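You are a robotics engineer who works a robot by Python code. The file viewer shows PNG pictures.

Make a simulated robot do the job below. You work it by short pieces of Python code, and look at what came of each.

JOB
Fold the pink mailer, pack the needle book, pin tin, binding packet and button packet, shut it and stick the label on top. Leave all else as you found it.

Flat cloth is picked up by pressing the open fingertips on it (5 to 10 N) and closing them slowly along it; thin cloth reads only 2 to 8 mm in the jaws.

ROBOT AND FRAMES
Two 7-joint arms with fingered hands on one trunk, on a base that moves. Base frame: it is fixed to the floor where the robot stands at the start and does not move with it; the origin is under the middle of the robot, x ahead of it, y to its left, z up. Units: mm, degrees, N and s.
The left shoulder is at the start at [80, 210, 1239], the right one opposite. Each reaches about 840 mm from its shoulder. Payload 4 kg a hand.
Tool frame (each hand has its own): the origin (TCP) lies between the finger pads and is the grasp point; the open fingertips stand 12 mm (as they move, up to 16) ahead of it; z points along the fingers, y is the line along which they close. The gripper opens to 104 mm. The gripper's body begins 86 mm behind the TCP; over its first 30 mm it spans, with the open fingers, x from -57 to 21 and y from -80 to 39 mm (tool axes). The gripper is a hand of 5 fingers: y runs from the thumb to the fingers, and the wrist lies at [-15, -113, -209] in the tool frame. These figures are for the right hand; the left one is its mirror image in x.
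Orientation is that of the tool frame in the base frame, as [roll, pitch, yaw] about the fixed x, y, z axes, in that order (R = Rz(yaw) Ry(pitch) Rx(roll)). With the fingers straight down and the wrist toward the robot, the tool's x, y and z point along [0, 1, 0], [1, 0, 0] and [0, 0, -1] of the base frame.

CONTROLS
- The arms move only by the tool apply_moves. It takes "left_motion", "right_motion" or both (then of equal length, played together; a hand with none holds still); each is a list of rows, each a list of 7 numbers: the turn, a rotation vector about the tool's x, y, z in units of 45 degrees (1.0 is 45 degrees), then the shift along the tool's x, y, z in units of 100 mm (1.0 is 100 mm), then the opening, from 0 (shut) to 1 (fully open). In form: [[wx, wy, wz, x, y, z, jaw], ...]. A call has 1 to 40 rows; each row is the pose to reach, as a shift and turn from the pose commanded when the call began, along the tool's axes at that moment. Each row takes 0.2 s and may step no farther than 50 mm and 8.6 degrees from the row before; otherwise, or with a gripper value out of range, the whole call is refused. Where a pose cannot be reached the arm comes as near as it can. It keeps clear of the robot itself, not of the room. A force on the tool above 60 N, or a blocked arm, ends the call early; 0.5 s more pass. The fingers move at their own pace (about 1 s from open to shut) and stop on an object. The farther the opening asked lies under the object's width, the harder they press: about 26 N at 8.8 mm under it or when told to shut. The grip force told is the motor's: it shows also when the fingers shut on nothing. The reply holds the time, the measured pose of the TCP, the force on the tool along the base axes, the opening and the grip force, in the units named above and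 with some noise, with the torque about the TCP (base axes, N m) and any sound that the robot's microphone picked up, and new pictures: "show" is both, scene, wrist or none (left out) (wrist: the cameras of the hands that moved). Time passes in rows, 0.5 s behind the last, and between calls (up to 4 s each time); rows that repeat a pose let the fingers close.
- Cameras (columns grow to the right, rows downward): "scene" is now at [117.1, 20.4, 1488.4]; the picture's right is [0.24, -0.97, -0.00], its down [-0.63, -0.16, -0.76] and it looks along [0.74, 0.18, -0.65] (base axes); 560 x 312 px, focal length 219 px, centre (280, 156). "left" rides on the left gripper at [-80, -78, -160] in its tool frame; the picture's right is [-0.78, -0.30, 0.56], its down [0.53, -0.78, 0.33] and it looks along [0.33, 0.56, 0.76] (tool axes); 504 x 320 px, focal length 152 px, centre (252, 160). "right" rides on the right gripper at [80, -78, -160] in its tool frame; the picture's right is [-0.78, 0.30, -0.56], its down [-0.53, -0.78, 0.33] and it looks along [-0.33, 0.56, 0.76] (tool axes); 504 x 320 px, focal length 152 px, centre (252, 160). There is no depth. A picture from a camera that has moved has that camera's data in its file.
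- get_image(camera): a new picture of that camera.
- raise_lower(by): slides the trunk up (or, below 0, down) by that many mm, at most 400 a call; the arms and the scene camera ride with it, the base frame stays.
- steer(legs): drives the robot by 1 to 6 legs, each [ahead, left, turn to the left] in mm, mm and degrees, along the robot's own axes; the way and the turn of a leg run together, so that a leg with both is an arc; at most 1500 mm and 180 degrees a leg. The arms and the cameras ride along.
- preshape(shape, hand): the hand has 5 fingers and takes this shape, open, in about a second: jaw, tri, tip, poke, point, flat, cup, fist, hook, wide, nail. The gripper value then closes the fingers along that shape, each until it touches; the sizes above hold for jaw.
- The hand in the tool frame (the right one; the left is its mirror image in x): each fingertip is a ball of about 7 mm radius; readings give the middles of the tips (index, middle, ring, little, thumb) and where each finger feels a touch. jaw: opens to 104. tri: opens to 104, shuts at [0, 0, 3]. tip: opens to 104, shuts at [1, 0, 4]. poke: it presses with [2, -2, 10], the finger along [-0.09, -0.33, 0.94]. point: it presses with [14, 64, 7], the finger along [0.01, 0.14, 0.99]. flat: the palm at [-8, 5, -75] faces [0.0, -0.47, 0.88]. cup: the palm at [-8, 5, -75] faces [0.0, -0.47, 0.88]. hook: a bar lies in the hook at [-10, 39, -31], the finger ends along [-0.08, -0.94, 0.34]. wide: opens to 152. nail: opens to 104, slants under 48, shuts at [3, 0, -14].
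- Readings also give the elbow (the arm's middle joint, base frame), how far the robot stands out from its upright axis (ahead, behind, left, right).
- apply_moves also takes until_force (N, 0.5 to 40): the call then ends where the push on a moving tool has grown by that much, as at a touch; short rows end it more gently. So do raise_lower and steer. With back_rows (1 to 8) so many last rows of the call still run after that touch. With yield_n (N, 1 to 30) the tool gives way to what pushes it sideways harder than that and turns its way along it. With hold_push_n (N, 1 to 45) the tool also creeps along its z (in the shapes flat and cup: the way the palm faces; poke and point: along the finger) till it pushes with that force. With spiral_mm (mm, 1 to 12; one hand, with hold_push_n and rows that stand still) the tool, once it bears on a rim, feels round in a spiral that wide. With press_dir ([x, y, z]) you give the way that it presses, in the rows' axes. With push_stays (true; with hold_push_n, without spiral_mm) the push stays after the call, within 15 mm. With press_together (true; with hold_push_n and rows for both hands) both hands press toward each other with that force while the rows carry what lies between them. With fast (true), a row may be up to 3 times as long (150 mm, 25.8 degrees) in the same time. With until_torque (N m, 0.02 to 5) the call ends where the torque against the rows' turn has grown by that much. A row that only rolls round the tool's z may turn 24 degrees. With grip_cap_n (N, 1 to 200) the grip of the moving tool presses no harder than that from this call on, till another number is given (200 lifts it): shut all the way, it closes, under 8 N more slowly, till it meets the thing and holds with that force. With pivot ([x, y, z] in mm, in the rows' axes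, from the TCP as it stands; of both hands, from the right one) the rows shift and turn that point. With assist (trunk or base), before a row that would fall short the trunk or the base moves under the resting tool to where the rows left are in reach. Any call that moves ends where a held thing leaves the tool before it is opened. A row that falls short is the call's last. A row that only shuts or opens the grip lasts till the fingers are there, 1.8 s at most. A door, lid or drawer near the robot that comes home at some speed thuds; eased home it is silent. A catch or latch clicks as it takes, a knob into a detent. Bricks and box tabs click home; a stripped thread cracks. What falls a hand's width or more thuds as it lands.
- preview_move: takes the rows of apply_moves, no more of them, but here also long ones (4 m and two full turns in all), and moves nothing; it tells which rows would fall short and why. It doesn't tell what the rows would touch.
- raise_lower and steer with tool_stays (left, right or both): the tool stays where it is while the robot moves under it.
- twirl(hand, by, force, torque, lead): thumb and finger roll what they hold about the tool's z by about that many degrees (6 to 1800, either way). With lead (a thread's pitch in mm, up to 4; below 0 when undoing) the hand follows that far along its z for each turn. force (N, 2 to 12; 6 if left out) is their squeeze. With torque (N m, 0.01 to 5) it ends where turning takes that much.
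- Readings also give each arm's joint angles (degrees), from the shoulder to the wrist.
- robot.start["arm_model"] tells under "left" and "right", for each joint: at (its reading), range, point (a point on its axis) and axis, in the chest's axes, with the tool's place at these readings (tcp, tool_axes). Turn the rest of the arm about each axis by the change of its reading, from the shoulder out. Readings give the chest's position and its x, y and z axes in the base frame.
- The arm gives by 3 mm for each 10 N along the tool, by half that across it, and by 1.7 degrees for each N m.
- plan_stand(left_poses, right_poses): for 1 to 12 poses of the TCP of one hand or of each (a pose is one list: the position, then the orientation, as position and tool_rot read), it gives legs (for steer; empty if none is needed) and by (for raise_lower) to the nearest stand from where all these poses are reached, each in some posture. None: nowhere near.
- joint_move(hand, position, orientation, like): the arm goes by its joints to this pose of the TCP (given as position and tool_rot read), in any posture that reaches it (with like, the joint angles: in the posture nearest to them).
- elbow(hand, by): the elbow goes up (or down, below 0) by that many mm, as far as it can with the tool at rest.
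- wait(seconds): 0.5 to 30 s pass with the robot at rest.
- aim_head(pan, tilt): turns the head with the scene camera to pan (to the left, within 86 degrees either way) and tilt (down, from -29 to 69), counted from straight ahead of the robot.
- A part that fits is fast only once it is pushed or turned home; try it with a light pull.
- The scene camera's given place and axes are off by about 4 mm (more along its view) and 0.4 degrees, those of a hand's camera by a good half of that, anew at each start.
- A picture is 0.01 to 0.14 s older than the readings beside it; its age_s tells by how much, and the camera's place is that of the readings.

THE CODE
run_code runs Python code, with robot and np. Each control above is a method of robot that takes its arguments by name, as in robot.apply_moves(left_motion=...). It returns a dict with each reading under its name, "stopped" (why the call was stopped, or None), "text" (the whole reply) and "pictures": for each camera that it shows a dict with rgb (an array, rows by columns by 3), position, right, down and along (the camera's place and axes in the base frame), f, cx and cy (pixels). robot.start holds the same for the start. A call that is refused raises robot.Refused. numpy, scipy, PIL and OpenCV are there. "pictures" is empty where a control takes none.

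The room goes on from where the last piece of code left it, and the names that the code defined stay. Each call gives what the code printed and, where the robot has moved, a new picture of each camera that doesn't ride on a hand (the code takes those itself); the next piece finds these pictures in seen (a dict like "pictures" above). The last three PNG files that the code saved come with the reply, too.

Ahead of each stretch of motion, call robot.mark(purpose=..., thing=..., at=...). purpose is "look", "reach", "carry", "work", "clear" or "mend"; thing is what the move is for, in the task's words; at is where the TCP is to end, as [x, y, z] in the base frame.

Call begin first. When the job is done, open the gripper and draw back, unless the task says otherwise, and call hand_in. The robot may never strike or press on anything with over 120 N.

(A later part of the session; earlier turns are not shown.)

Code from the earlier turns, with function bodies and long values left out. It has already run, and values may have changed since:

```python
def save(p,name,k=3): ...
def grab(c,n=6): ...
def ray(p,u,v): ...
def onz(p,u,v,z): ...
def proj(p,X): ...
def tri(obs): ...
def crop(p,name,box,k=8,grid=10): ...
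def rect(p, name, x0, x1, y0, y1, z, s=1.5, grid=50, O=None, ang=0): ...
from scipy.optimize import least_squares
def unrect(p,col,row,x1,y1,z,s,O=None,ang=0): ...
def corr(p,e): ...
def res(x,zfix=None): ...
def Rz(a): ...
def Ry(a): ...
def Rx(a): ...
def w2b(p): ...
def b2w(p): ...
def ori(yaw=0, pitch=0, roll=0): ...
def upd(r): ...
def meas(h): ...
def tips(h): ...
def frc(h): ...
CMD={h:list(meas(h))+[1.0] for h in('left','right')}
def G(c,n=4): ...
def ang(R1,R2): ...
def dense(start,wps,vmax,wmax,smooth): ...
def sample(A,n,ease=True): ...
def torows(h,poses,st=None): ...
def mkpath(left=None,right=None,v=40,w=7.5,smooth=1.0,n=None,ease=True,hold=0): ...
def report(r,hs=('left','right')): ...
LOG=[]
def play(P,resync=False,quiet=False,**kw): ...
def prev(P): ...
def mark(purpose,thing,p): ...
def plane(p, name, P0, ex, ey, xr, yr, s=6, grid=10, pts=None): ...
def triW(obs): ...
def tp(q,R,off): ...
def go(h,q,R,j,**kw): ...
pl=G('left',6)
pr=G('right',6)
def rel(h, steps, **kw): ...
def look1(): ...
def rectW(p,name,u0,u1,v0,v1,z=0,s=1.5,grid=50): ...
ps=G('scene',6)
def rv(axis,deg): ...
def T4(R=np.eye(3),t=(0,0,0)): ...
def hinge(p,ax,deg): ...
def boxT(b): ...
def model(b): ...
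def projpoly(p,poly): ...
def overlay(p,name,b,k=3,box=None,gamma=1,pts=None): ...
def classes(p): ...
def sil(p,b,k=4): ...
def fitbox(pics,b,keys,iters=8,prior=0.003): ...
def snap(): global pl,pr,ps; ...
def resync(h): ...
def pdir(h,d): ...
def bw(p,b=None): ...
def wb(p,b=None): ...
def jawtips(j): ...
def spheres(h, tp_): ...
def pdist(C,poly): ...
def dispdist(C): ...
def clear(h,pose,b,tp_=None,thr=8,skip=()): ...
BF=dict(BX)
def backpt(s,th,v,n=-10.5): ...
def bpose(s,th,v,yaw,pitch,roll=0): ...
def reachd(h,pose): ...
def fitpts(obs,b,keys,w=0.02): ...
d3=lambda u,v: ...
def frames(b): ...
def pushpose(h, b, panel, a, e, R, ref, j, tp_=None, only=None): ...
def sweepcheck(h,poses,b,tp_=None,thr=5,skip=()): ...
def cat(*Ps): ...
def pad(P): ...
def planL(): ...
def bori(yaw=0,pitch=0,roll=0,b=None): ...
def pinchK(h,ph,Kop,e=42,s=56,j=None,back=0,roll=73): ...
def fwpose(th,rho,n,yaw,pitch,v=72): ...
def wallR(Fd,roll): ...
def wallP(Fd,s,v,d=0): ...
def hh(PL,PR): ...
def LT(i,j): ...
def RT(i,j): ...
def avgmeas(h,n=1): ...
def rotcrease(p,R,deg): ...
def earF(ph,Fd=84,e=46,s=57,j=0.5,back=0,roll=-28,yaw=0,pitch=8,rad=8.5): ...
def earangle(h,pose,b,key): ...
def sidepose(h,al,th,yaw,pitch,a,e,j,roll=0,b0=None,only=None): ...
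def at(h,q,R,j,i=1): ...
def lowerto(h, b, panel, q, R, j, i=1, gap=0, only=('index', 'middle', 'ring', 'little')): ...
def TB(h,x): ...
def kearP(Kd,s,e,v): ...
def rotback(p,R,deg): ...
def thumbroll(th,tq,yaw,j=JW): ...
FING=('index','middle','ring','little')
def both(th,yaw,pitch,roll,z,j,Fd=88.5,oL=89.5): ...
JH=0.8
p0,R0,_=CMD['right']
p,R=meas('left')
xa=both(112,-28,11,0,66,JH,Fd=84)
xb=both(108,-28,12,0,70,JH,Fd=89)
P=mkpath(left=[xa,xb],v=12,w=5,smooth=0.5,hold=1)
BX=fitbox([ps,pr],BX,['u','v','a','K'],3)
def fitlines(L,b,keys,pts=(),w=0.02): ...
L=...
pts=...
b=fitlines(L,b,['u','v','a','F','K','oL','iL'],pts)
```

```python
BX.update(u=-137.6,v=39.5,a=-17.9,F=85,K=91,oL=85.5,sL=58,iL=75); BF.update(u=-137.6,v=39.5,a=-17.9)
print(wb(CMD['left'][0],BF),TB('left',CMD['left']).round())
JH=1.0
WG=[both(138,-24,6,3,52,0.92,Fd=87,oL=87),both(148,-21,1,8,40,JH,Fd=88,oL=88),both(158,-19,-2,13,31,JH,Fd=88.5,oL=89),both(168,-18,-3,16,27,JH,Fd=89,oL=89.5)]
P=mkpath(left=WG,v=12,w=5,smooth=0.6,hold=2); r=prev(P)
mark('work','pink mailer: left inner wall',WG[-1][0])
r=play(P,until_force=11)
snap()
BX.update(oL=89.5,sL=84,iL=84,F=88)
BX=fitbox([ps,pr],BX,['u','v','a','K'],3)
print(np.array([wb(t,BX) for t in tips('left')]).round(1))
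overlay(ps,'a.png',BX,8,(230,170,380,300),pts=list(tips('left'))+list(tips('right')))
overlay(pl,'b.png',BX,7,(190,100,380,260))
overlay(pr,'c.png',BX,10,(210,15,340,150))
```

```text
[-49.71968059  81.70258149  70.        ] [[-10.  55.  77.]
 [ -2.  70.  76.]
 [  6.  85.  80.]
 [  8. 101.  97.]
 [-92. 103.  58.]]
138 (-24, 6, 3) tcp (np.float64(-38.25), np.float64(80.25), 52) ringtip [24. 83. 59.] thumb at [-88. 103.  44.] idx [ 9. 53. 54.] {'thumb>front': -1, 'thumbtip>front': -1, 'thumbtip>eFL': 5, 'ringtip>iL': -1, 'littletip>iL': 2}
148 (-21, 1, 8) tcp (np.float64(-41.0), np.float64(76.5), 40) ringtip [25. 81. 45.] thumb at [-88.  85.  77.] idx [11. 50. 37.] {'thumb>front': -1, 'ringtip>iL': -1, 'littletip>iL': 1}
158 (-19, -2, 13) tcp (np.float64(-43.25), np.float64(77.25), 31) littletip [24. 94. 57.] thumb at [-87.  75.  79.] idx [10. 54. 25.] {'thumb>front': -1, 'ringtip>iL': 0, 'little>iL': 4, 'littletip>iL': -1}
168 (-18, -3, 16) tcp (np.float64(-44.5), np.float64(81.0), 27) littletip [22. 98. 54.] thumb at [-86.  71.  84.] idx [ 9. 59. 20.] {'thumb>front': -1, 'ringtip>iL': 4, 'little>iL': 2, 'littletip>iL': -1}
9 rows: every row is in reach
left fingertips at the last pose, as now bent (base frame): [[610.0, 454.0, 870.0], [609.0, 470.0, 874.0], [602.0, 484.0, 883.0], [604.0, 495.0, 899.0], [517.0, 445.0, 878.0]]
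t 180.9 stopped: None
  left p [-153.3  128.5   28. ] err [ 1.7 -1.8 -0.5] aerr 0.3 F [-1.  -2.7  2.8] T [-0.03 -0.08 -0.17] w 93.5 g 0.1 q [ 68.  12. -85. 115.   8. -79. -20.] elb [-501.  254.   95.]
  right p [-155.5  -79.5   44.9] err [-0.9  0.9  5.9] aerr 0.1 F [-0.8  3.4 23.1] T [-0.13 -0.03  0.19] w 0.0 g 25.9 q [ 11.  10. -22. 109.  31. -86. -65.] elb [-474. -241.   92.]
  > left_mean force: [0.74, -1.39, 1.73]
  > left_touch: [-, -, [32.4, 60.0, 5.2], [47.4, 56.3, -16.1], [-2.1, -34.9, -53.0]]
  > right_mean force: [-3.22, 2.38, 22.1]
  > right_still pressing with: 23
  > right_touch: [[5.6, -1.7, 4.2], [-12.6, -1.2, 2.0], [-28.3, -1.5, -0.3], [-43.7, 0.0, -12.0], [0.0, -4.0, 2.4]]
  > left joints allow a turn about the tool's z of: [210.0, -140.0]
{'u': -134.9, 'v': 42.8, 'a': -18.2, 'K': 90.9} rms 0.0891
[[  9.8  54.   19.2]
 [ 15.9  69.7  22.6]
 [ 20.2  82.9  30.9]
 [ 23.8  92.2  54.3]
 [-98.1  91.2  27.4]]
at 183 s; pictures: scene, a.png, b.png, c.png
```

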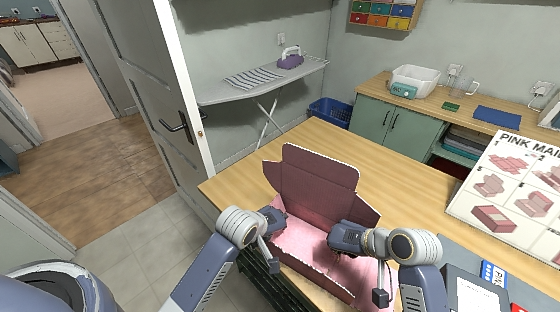

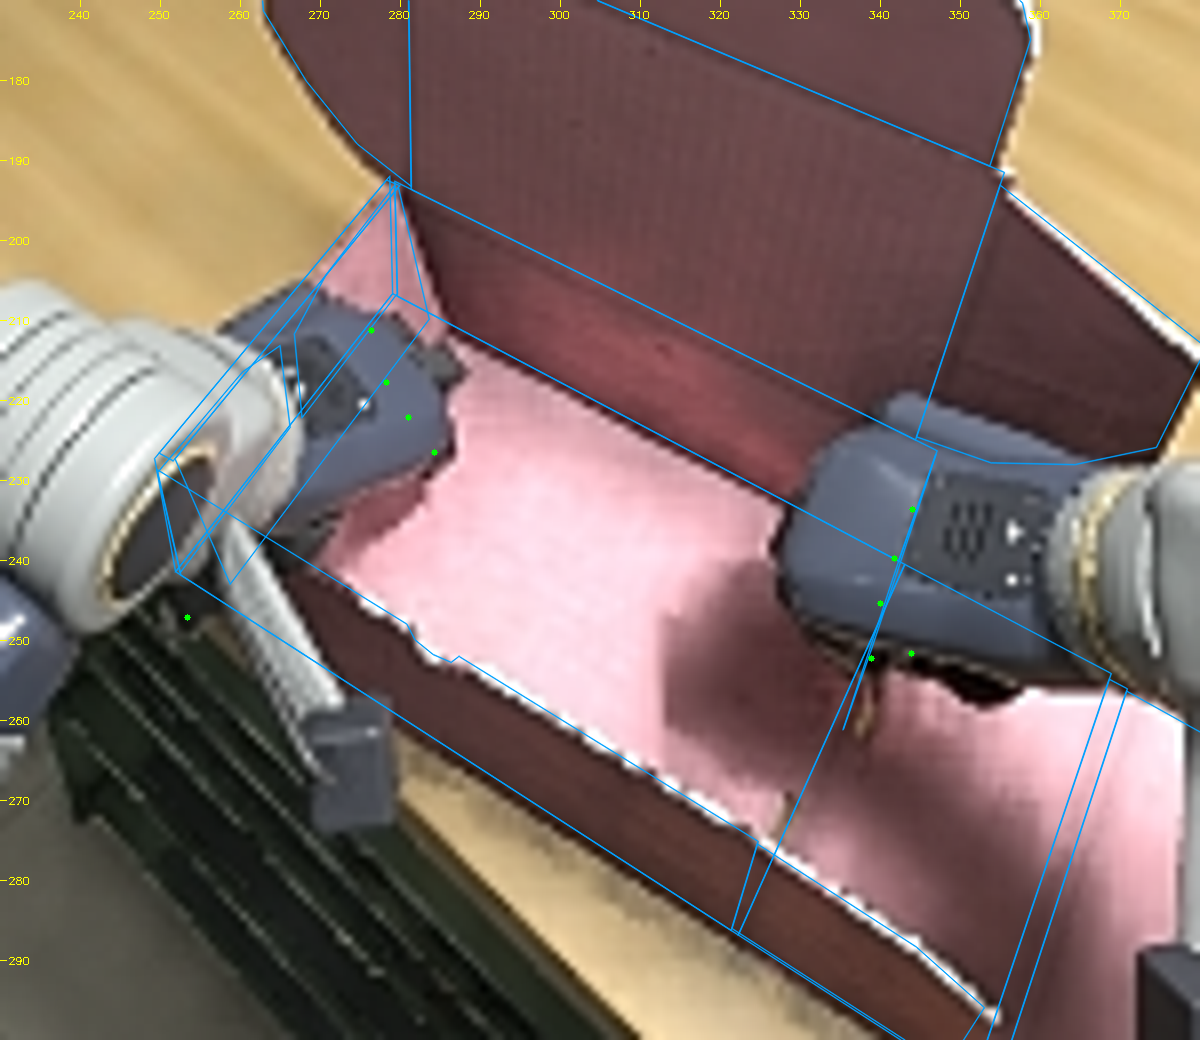

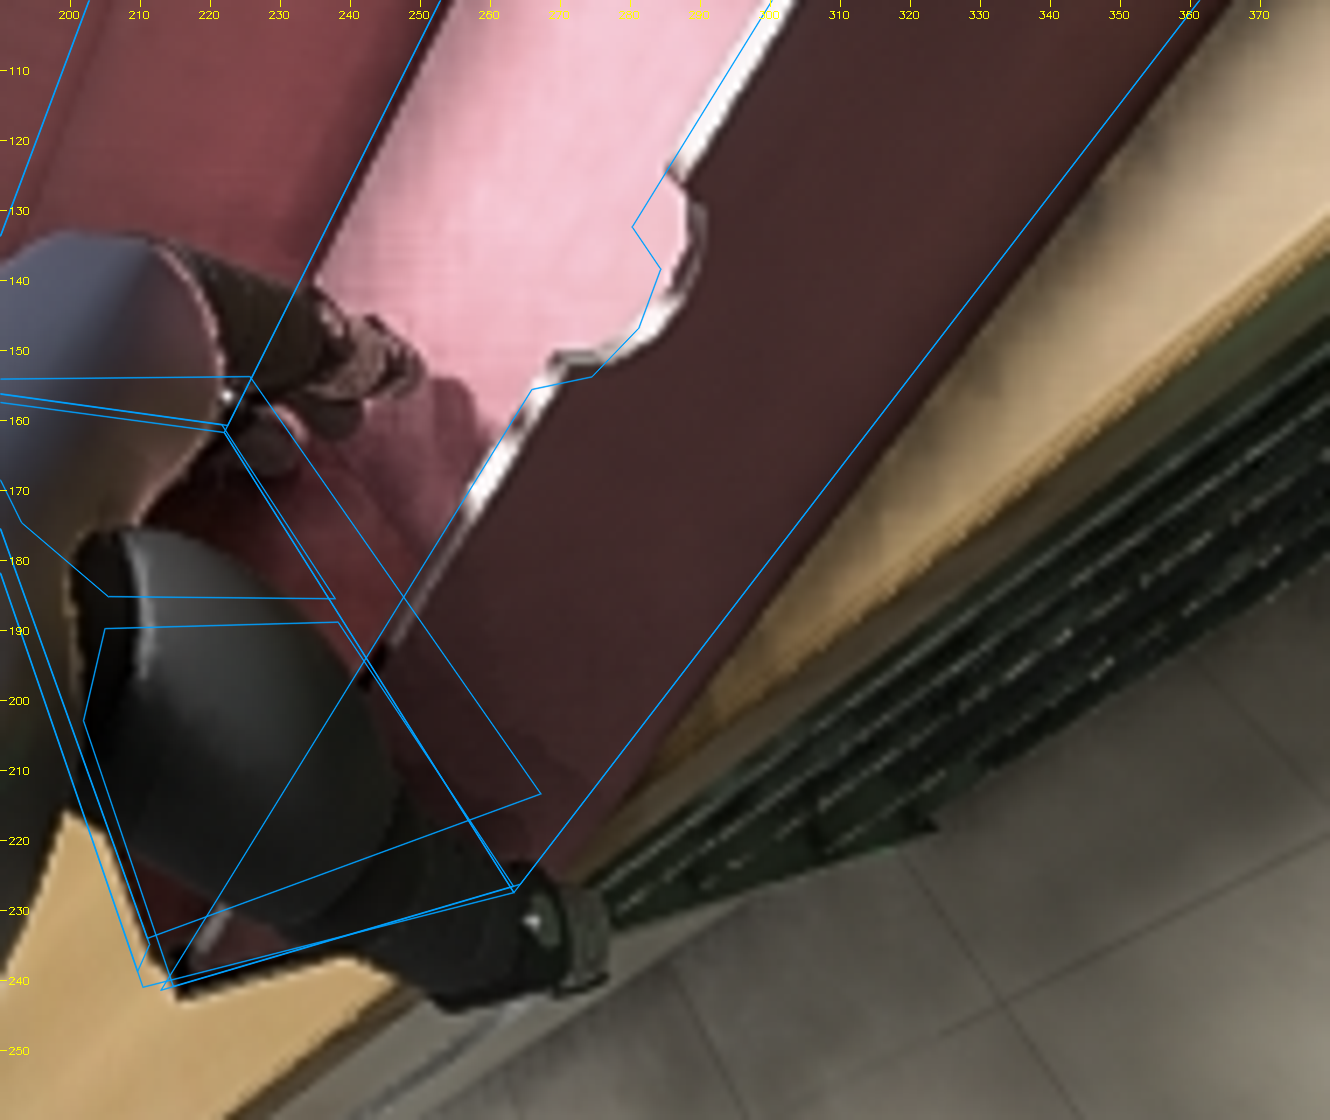

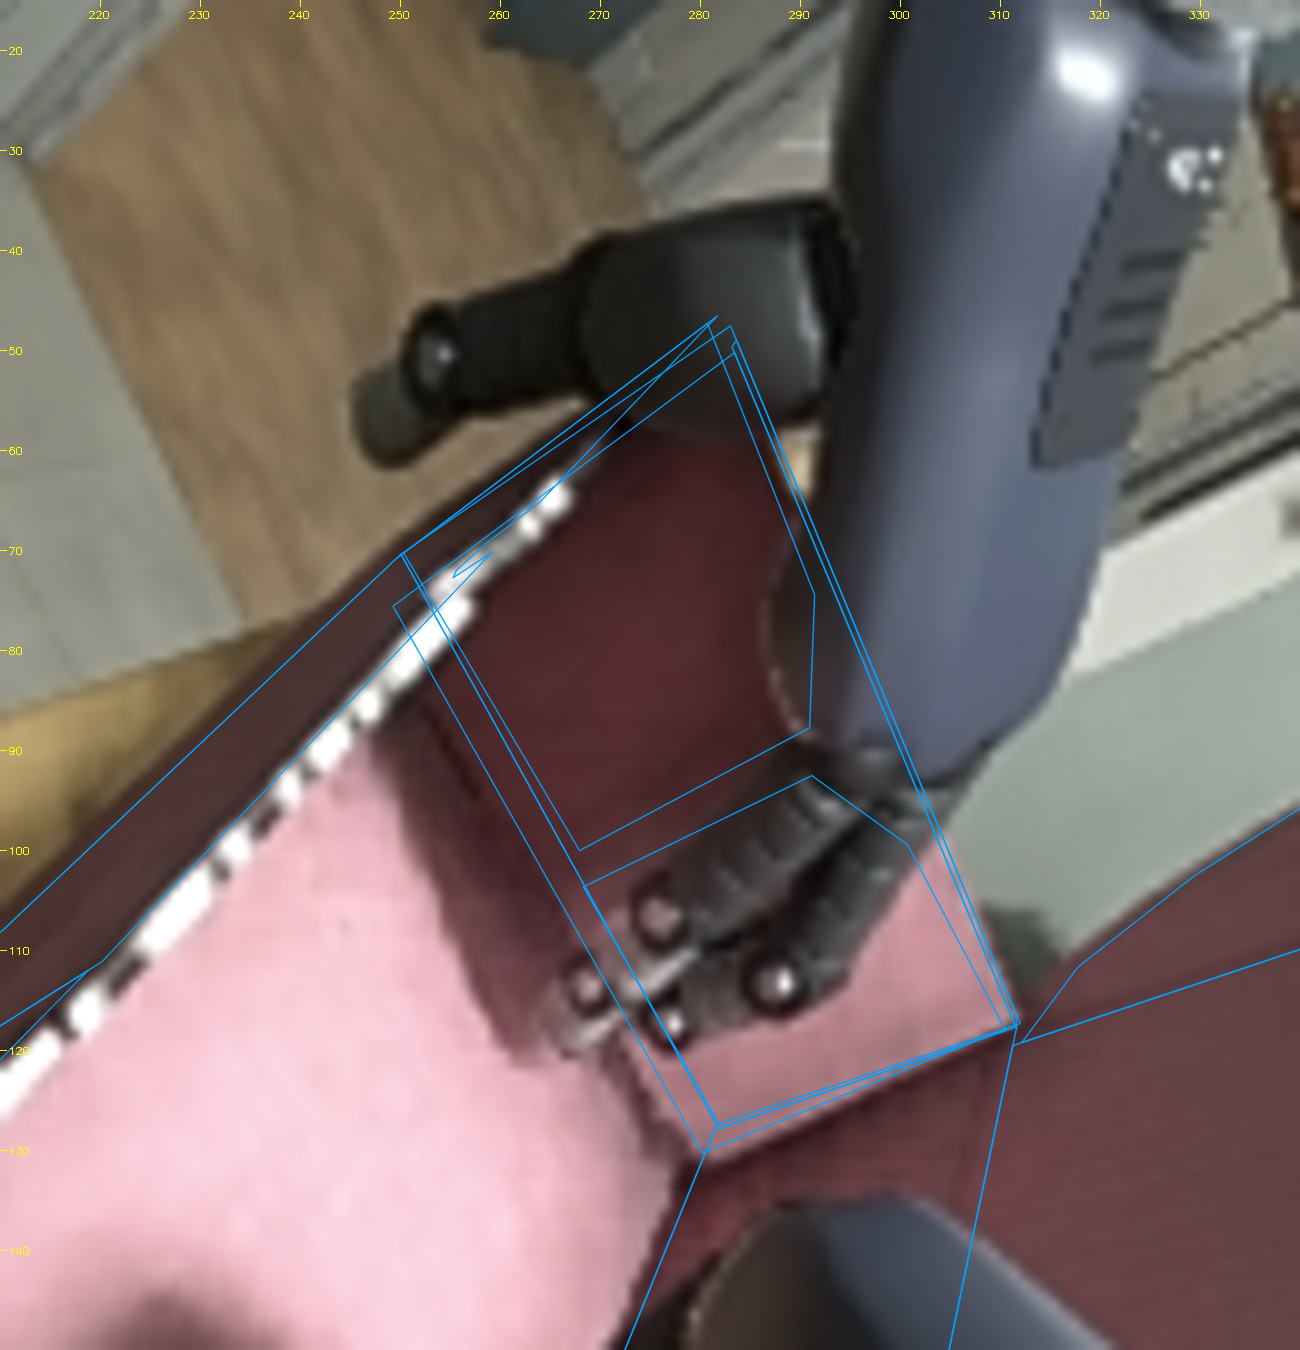

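```python
BF.update(u=-135.8,v=41.2,a=-18.1); BX.update(u=-135.8,v=41.2,a=-18.1,F=89)
p0,R0,j=CMD['left']; B=Rz(BF['a'])
P={'left':[[p0+B@np.array([0.5*t,15*t,-2*t]),R0,j] for t in(.2,.45,.7,.88,1,1,1)]}
r=play(P,until_force=11)
snap()
BX.update(oL=90,sL=90,iL=90)
BX=fitbox([ps,pr],BX,['u','v','a','K'],3)
print(np.array([wb(t,BX) for t in tips('left')]).round(1))
overlay(ps,'a.png',BX,8,(230,170,380,300),pts=list(tips('left'))+list(tips('right')))
overlay(pl,'b.png',BX,7,(190,100,380,260))
overlay(pr,'c.png',BX,10,(210,15,340,150),gamma=0.7)
```

```text
t 186.5 stopped: None
  left p [-150.7  138.7   27.4] err [-0.8 -5.6  0.9] aerr 1.0 F [-3.1 -8.   1.1] T [ 0.28 -0.17 -0.54] w 93.2 g 0.0 q [ 70.  12. -85. 114.  10. -78. -22.] elb [-506.  259.   95.]
  right p [-155.7  -80.1   44.9] err [-1.   0.2  5.9] aerr 0.2 F [ 0.6  4.6 22.3] T [-0.2  -0.02  0.21] w 0.0 g 26.3 q [ 11.  10. -22. 109.  31. -86. -65.] elb [-474. -241.   92.]
  > left_mean force: [3.68, -8.01, 1.71]
  > left_touch: [-, -, -, [43.8, 56.1, -19.7], [-1.7, -35.2, -53.3]]
  > right_mean force: [-3.06, 3.14, 22.19]
  > right_still pressing with: 23
  > right_touch: [[6.7, -1.3, 3.9], [-11.8, -1.2, 1.6], [-27.9, -0.2, 0.3], [-43.9, -0.2, -11.7], [-1.4, -4.3, 1.9]]
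  > left joints allow a turn about the tool's z of: [210.0, -140.0]
{'u': -132.7, 'v': 43.4, 'a': -19.1, 'K': 90.7} rms 0.0865
[[   5.9   62.7   18.5]
 [  12.    78.4   21.9]
 [  17.7   90.6   30. ]
 [  19.6   99.4   53.4]
 [-101.6  101.1   29. ]]
at 187 s; pictures: scene, a.png, b.png, c.png
```

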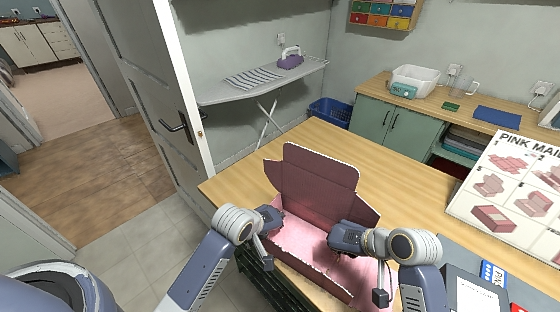

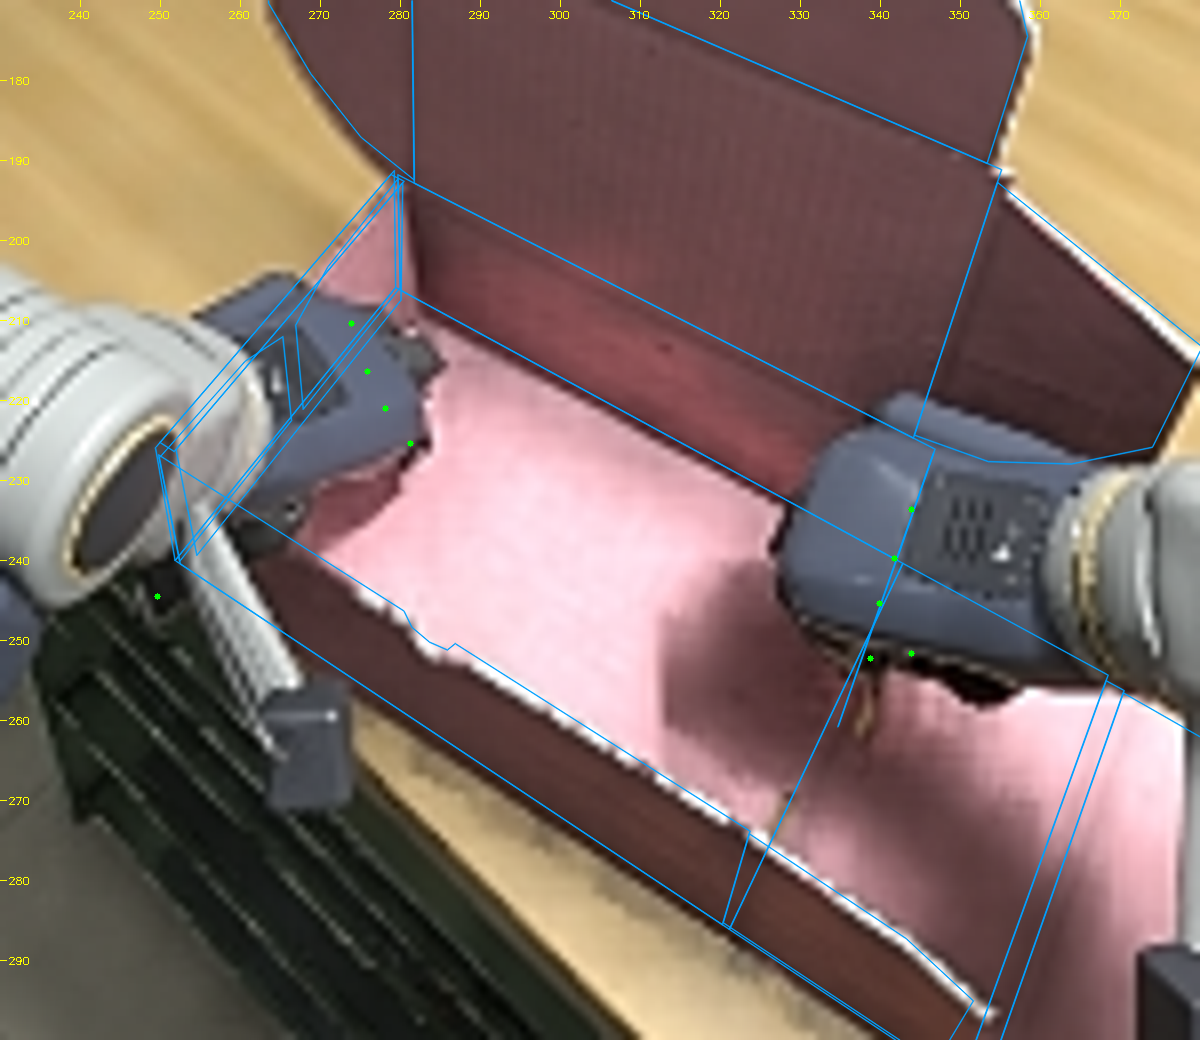

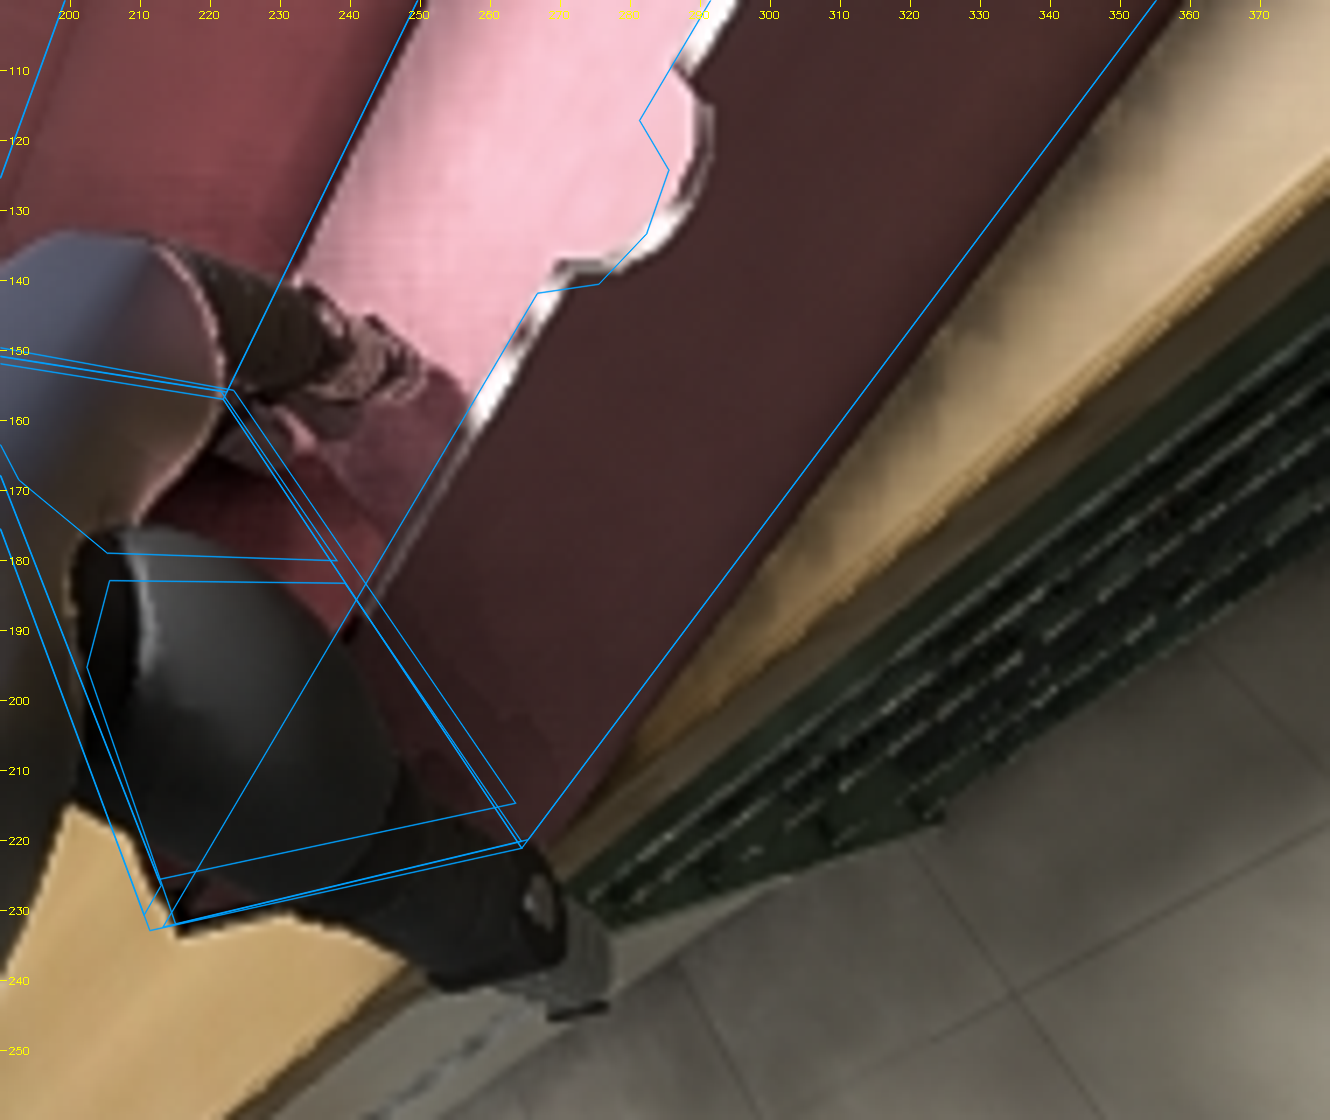

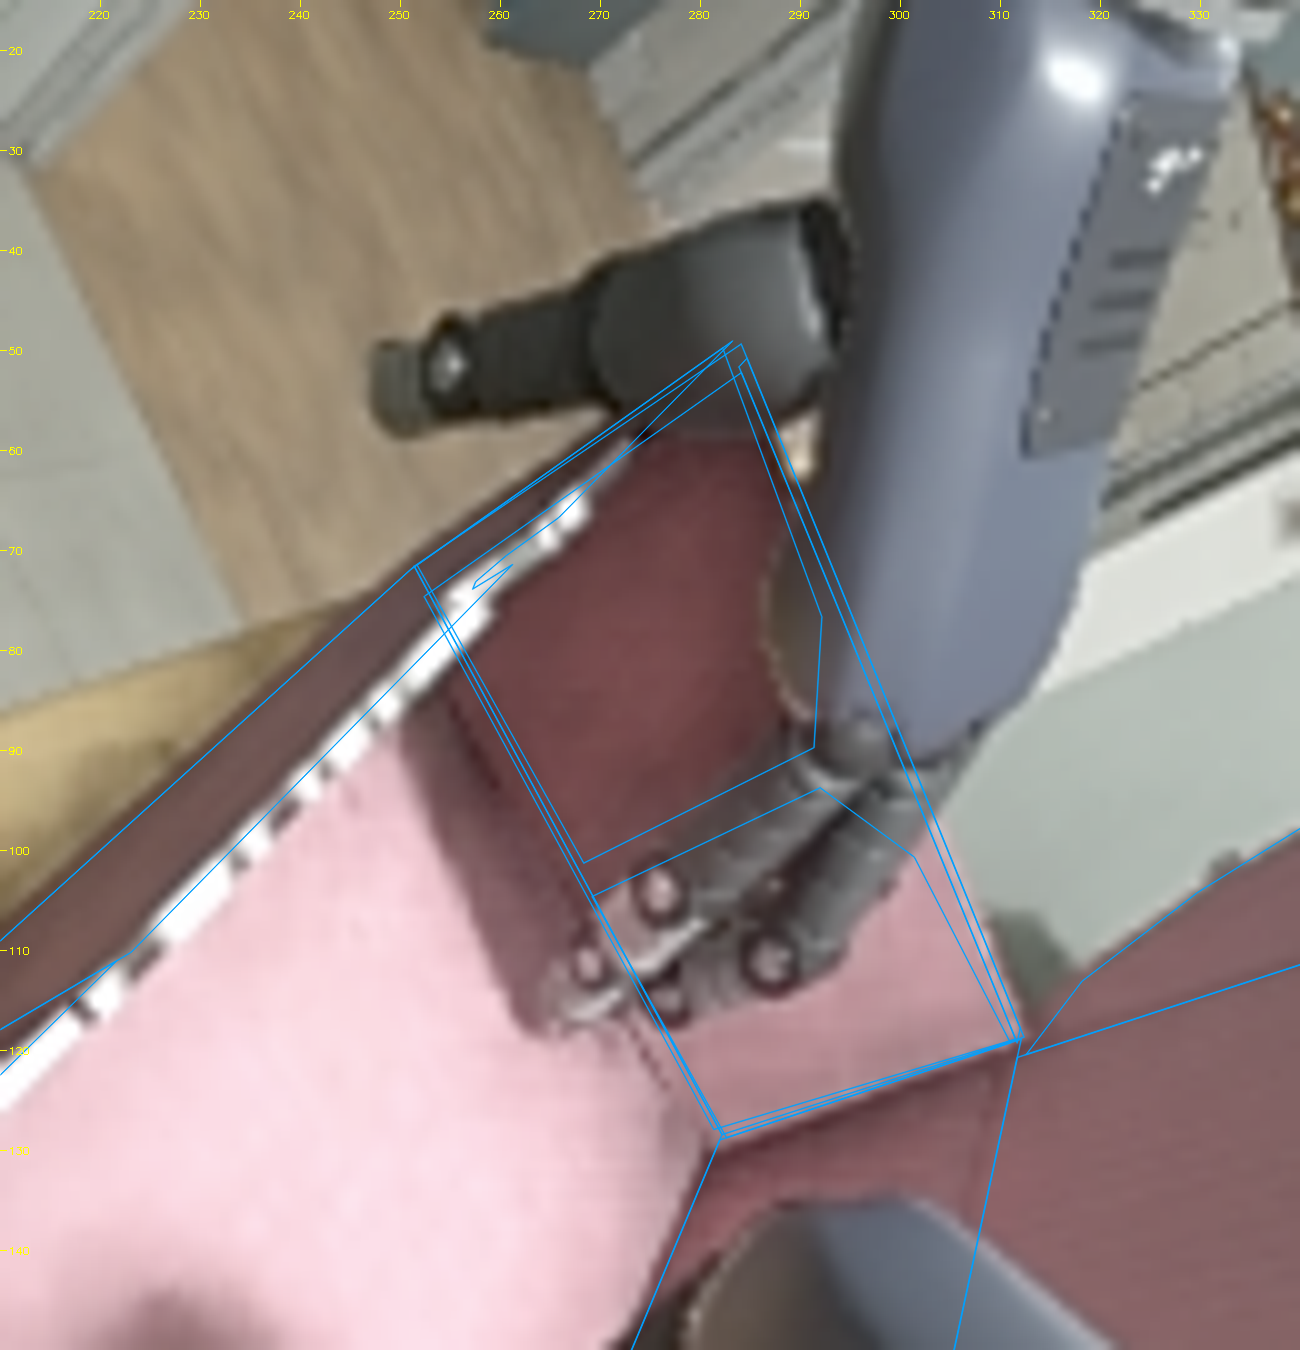

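```python
BF.update(u=-133.3,v=42.3,a=-19.0); BX.update(u=-133.3,v=42.3,a=-19.0)
p0,R0,j=CMD['left']; B=Rz(BF['a'])
mark('reach','pink mailer: left side wall, to pinch it',bw([-5,113.5,34],BF))
P={'left':[[p0+B@np.array([0,-17*t,1*t]),R0,j] for t in(.3,.7,1,1)]}
r=play(P)
snap()
BX=fitbox([ps,pr],BX,['u','v','a','K'],3)
print(np.array([wb(t,BX) for t in tips('left')]).round(1))
overlay(ps,'a.png',BX,8,(230,170,380,300),pts=list(tips('left'))+list(tips('right')))
overlay(pr,'c.png',BX,10,(210,15,340,150),gamma=0.7)
```

```text
t 188.6 stopped: None
  left p [-154.3  125.6   26.9] err [ 1.1 -2.7 -0.6] aerr 0.5 F [-0.1 -1.9  1.3] T [ 0.08 -0.07 -0.16] w 95.6 g 0.0 q [ 68.  11. -85. 115.   7. -79. -19.] elb [-507.  253.   94.]
  right p [-155.5  -79.9   44.8] err [-0.8  0.5  5.8] aerr 0.2 F [-1.   3.9 22.2] T [-0.21 -0.04  0.22] w 0.0 g 25.9 q [ 11.  10. -22. 109.  31. -86. -65.] elb [-476. -242.   88.]
  > left_touch: [-, -, -, [51.9, 51.2, -14.9], -]
  > right_still pressing with: 23
  > right_touch: [[6.3, -2.1, 4.8], [-10.4, -0.2, 1.8], [-28.2, -0.5, 0.2], [-43.5, 0.2, -12.2], [-1.2, -3.4, 1.7]]
  > left joints allow a turn about the tool's z of: [210.0, -140.0]
{'u': -132.3, 'v': 43.3, 'a': -19.3, 'K': 90.6} rms 0.0861
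[[   6.5   50.    17.9]
 [  12.3   65.8   21.3]
 [  17.5   79.9   29.7]
 [  14.7   95.5   52.3]
 [-103.8   86.3   28. ]]
at 191 s; pictures: scene, a.png, c.png
```

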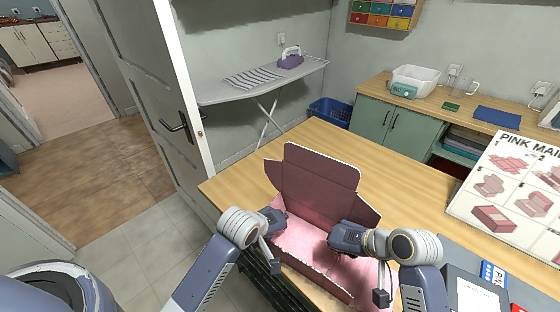

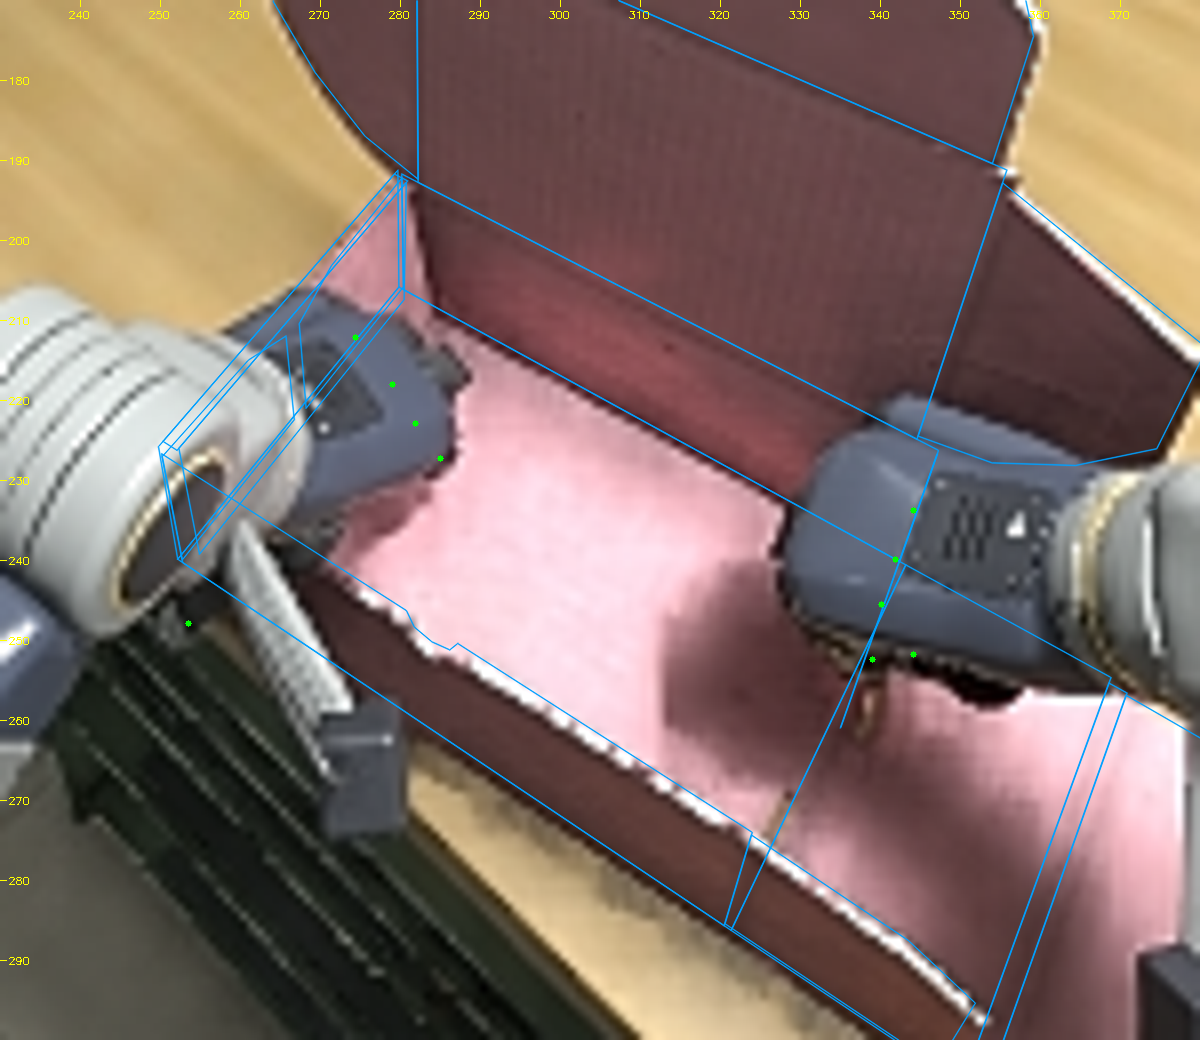

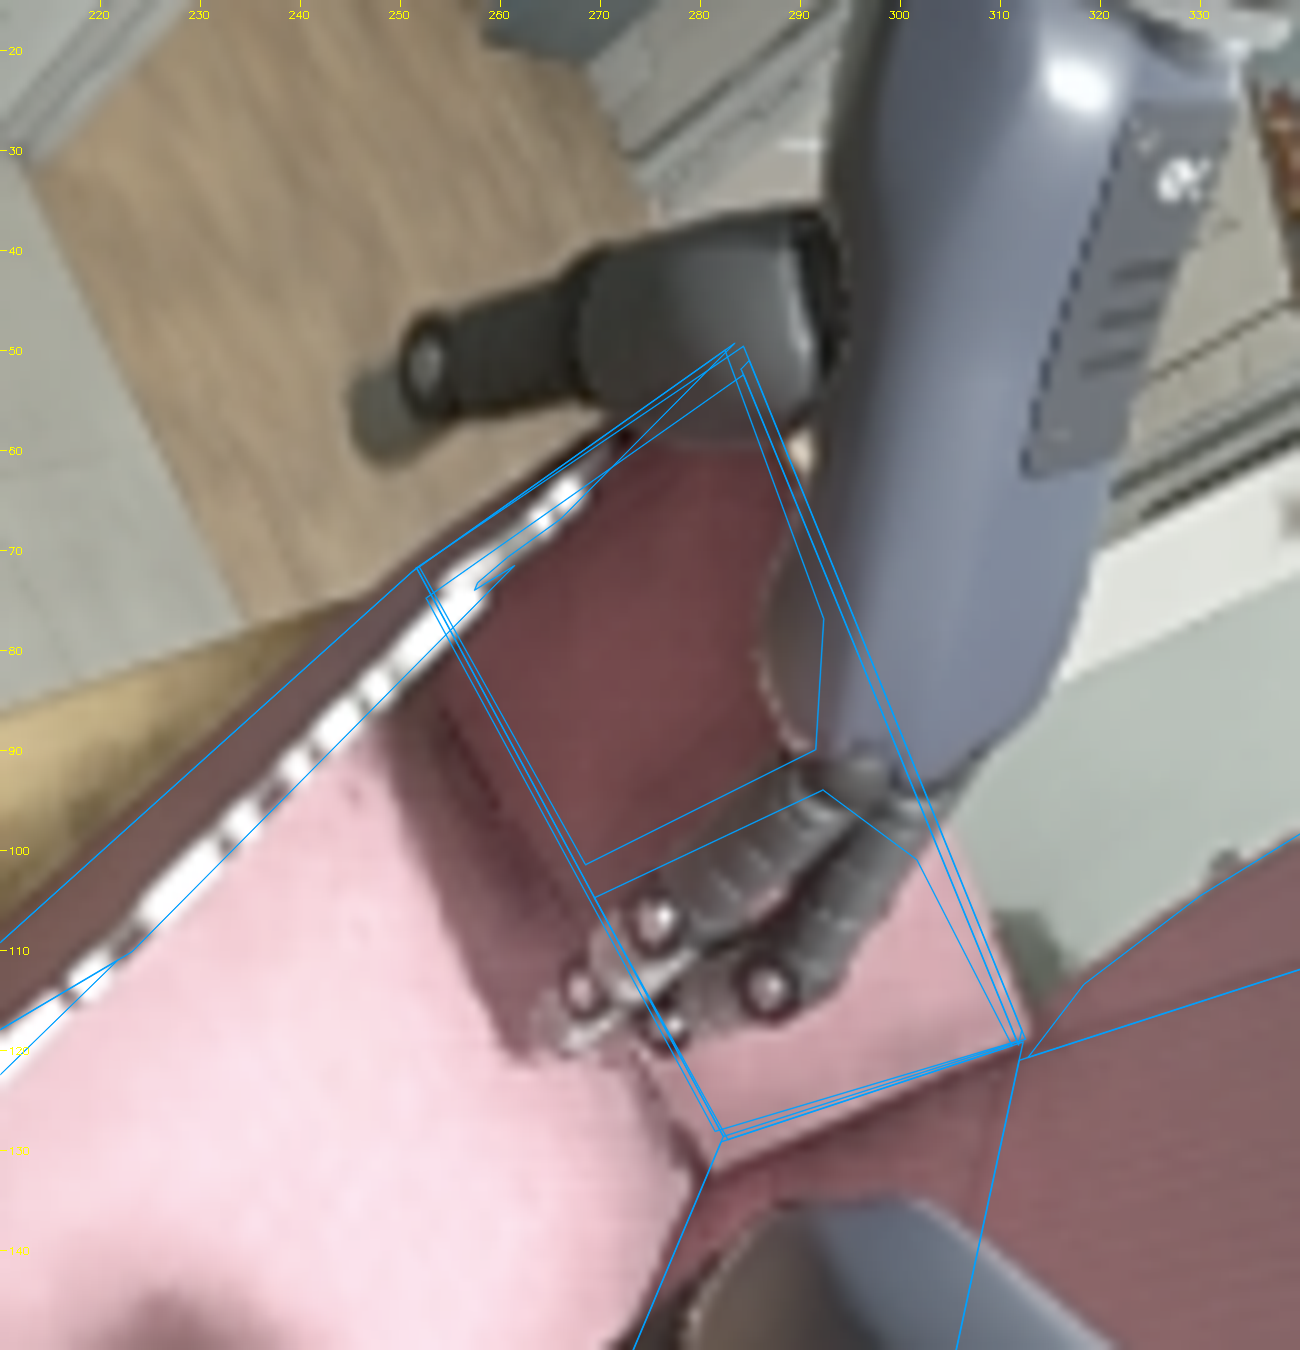

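```python
BX.update(u=-132.8,v=42.3,a=-19.2,F=87,K=91,oL=90,sL=82,iL=85); BF.update(u=-132.8,v=42.3,a=-19.2)
p,R=meas('left'); CMD['left'][0]=CMD['left'][0]+np.array([1.0,-2.3,-0.5])
print(TB('left',CMD['left']).round(), clear('left',CMD['left'],BX,thr=4))
def inpush(h,th,yaw,pitch,roll,u,z,j,oL=90):
    n='L' if h=='left' else 'R'; sg=1 if h=='left' else -1
    b=dict(BX); b['o'+n]=oL; b['s'+n]=th/2; b['i'+n]=th/2; m=model(b)
    N,C,r=spheres(h,jawtips(j)); R=bori(yaw,pitch,roll); kf=[k for k,x in enumerate(N) if x.startswith(FING)]
    for v in np.arange(40,130,0.25):
        x=at(h,[u,sg*v,z],R,j); d=pdist(x[0]+C[kf]@R.T,m['i'+n])-1-r[kf]
        if d.min()<-0.8: break
    T=TB(h,x); print(th,(yaw,pitch,roll),N[kf[d.argmin()]],T[[0,1,2,4]].round().tolist(),clear(h,x,b,thr=7,skip=('eF'+n,'eK'+n)))
    return x
WI=[inpush('left',167,-26,-3,14,2,24,1),inpush('left',167,-40,-4,10,-10,25,1),inpush('left',167,-56,-6,6,-8,24,1),inpush('left',167,-72,-8,2,4,23,1),inpush('left',167,-87,-10,0,17,22,1)]
xI=inpush('left',181,-87,-11,0,18,23,1)
P=mkpath(left=WI,v=18,w=7,smooth=0.6); sweepcheck('left',P['left'][1:],BX,thr=7,skip=('iL','eFL','eKL')); r=prev(P)
```

```text
[[   6.   51.   18.]
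 [  12.   67.   22.]
 [  17.   81.   30.]
 [  18.   91.   53.]
 [-105.   89.   27.]] {'thumb>front': -1}
167 (-26, -3, 14) littletip [[-6.0, 60.0, 21.0], [2.0, 74.0, 24.0], [10.0, 88.0, 32.0], [-109.0, 114.0, 29.0]] {'little>sL': 2, 'ringtip>iL': 4, 'little>iL': 1, 'littletip>iL': -1}
167 (-40, -4, 10) little [[-22.0, 62.0, 23.0], [-10.0, 75.0, 25.0], [1.0, 86.0, 32.0], [-108.0, 140.0, 33.0]] {'little>oL': 6, 'little>sL': -1, 'ringtip>iL': 5, 'little>iL': -1, 'littletip>iL': 0}
167 (-56, -6, 6) little [[-23.0, 66.0, 23.0], [-8.0, 75.0, 24.0], [6.0, 83.0, 30.0], [-84.0, 165.0, 37.0]] {'little>oL': 5, 'little>sL': -1, 'little>iL': -1, 'littletip>iL': 4}
167 (-72, -8, 2) little [[-12.0, 74.0, 24.0], [4.0, 79.0, 23.0], [21.0, 82.0, 27.0], [-43.0, 186.0, 41.0]] {'little>oL': 5, 'little>sL': -1, 'little>iL': -1, 'littletip>iL': 6}
167 (-87, -10, 0) little [[-0.0, 87.0, 23.0], [17.0, 88.0, 22.0], [34.0, 87.0, 26.0], [-0.0, 203.0, 44.0]] {'little>oL': 5, 'little>sL': -1, 'index>iL': 5, 'indextip>iL': 2, 'middletip>iL': 2, 'ringtip>iL': 3, 'little>iL': -1, 'littletip>iL': 5}
181 (-87, -11, 0) little [[1.0, 89.0, 24.0], [18.0, 89.0, 23.0], [35.0, 88.0, 27.0], [1.0, 204.0, 47.0]] {'little>oL': 5, 'little>sL': -1, 'little>iL': -1}
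left 11 rows; near: {'little>sL': (-1, 2), 'little>oL': (5, 3)}
12 rows: every row is in reach
left fingertips at the last pose, as now bent (base frame): [[605.0, 484.0, 874.0], [620.0, 491.0, 873.0], [636.0, 497.0, 877.0], [643.0, 512.0, 894.0], [559.0, 585.0, 895.0]]
at 193 s; pictures: scene
```

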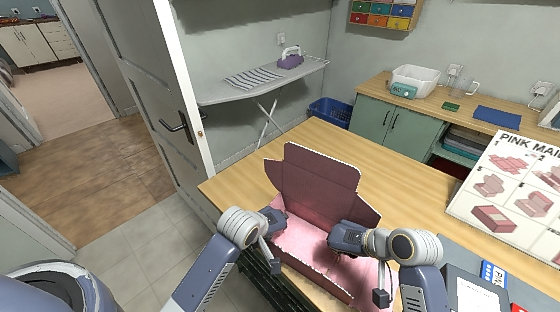

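```python
WI=[inpush('left',167,-27,-7,15,4,24,1),inpush('left',167,-42,-13,14,-4,25,1),inpush('left',167,-58,-18,10,-2,24,1),inpush('left',167,-74,-21,4,8,23,1),inpush('left',167,-87,-23,0,18,22,1)]
xI=inpush('left',181,-87,-25,0,18,23,1)
P=mkpath(left=WI,v=18,w=7,smooth=0.6); sweepcheck('left',P['left'][1:],BX,thr=7,skip=('iL','eFL','eKL')); r=prev(cat(P,{'left':[list(xI)]})); hh(P['left']+[xI],[CMD['right']]*(len(P['left'])+1))
```

```text
167 (-27, -7, 15) littletip [[-4.0, 61.0, 21.0], [4.0, 76.0, 24.0], [12.0, 89.0, 32.0], [-107.0, 116.0, 37.0]] {'thumb>front': 5, 'little>sL': 4, 'ringtip>iL': 3, 'little>iL': 1, 'littletip>iL': -1}
167 (-42, -13, 14) littletip [[-16.0, 69.0, 22.0], [-4.0, 81.0, 25.0], [8.0, 91.0, 33.0], [-101.0, 144.0, 50.0]] {'thumb>front': 6, 'little>sL': 2, 'ringtip>iL': 0, 'little>iL': 1, 'littletip>iL': -1}
167 (-58, -18, 10) ringtip [[-17.0, 77.0, 22.0], [-2.0, 85.0, 24.0], [13.0, 92.0, 30.0], [-76.0, 171.0, 60.0]] {'little>sL': 2, 'middletip>iL': 4, 'ringtip>iL': -1, 'little>iL': 1, 'littletip>iL': 0}
167 (-74, -21, 4) ringtip [[-9.0, 85.0, 23.0], [8.0, 89.0, 23.0], [25.0, 91.0, 28.0], [-36.0, 190.0, 66.0]] {'little>sL': 4, 'indextip>iL': 4, 'middletip>iL': 0, 'ringtip>iL': -1, 'little>iL': 4, 'littletip>iL': 4}
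167 (-87, -23, 0) middletip [[1.0, 90.0, 23.0], [18.0, 90.0, 22.0], [35.0, 88.0, 25.0], [1.0, 197.0, 70.0]] {'index>iL': 7, 'indextip>iL': 0, 'middletip>iL': -1, 'ringtip>iL': 1}
181 (-87, -25, 0) little [[1.0, 103.0, 24.0], [18.0, 104.0, 23.0], [35.0, 102.0, 26.0], [1.0, 209.0, 75.0]] {'indextip>oL': 6, 'middletip>oL': 5, 'ringtip>oL': 7, 'little>oL': 5, 'index>sL': 7, 'little>sL': -1, 'index>iL': 4, 'indextip>iL': 0, 'middletip>iL': 0, 'ring>iL': 6, 'ringtip>iL': 1, 'little>iL': -1, 'littletip>iL': 4}
left 11 rows; near: {'thumb>front': (5, 0), 'little>sL': (2, 2)}
13 rows: every row is in reach
left fingertips at the last pose, as now bent (base frame): [[599.0, 499.0, 875.0], [615.0, 506.0, 874.0], [631.0, 512.0, 877.0], [640.0, 522.0, 896.0], [558.0, 592.0, 926.0]]
hand to hand (116, 0, 'palm', 'middle')
at 195 s; pictures: scene
```

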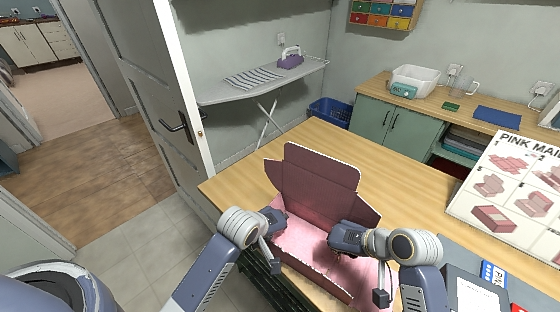

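```python
WI[-1]=inpush('left',168,-87,-26,0,18,22,1)
P=mkpath(left=WI,v=18,w=7,smooth=0.6)
mark('work','pink mailer: left inner wall',xI[0])
r=play(P)
snap(); BX=fitbox([ps,pr],BX,['u','v','a','K'],3)
print(np.array([wb(t,BX) for t in tips('left')]).round(1))
b=dict(BX);b.update(sL=90,iL=90)
overlay(ps,'a.png',b,8,(230,170,380,300),pts=list(tips('left'))+list(tips('right')))
overlay(pl,'b.png',b,7,(190,80,380,240))
overlay(pr,'c.png',b,10,(210,15,340,150),gamma=0.7)
```

```text
168 (-87, -26, 0) middletip [[1.0, 91.0, 23.0], [18.0, 91.0, 22.0], [35.0, 89.0, 25.0], [2.0, 196.0, 76.0]] {'indextip>iL': 0, 'middletip>iL': -1, 'ringtip>iL': 1}
t 197.9 stopped: None
  left p [-83.1 174.7  52.7] err [-1.1 -0.2 -0.3] aerr 0.4 F [-1.  -1.   1.6] T [-0.06  0.03 -0.07] w 103.1 g 0.0 q [ 33.  59. -67.  74.  64. -98. -73.] elb [-307.  346.  226.]
  right p [-154.2  -80.1   44.9] err [0.5 0.3 5.9] aerr 0.4 F [-1.1  2.6 22.9] T [-0.06  0.    0.09] w 0.1 g 25.9 q [ 11.  10. -22. 109.  31. -86. -64.] elb [-476. -242.   88.]
  > left_touch: [-, -, -, [39.9, 43.2, -12.7], -]
  > right_still pressing with: 23
  > right_touch: [[6.2, -1.2, 3.8], [-11.0, -1.2, 1.9], [-27.1, -0.5, -0.1], [-44.4, -0.4, -12.6], [-0.8, -4.6, 1.1]]
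  > left joints allow a turn about the tool's z of: [120.0, -270.0]
{'u': -129.0, 'v': 45.6, 'a': -21.9, 'K': 89.3} rms 0.1078
[[ -6.5  85.3  23.3]
 [ 10.6  86.7  21.4]
 [ 27.5  86.   24.5]
 [ 37.7  91.6  44.6]
 [-10.6 191.6  75.7]]
at 198 s; pictures: scene, a.png, b.png, c.png
```

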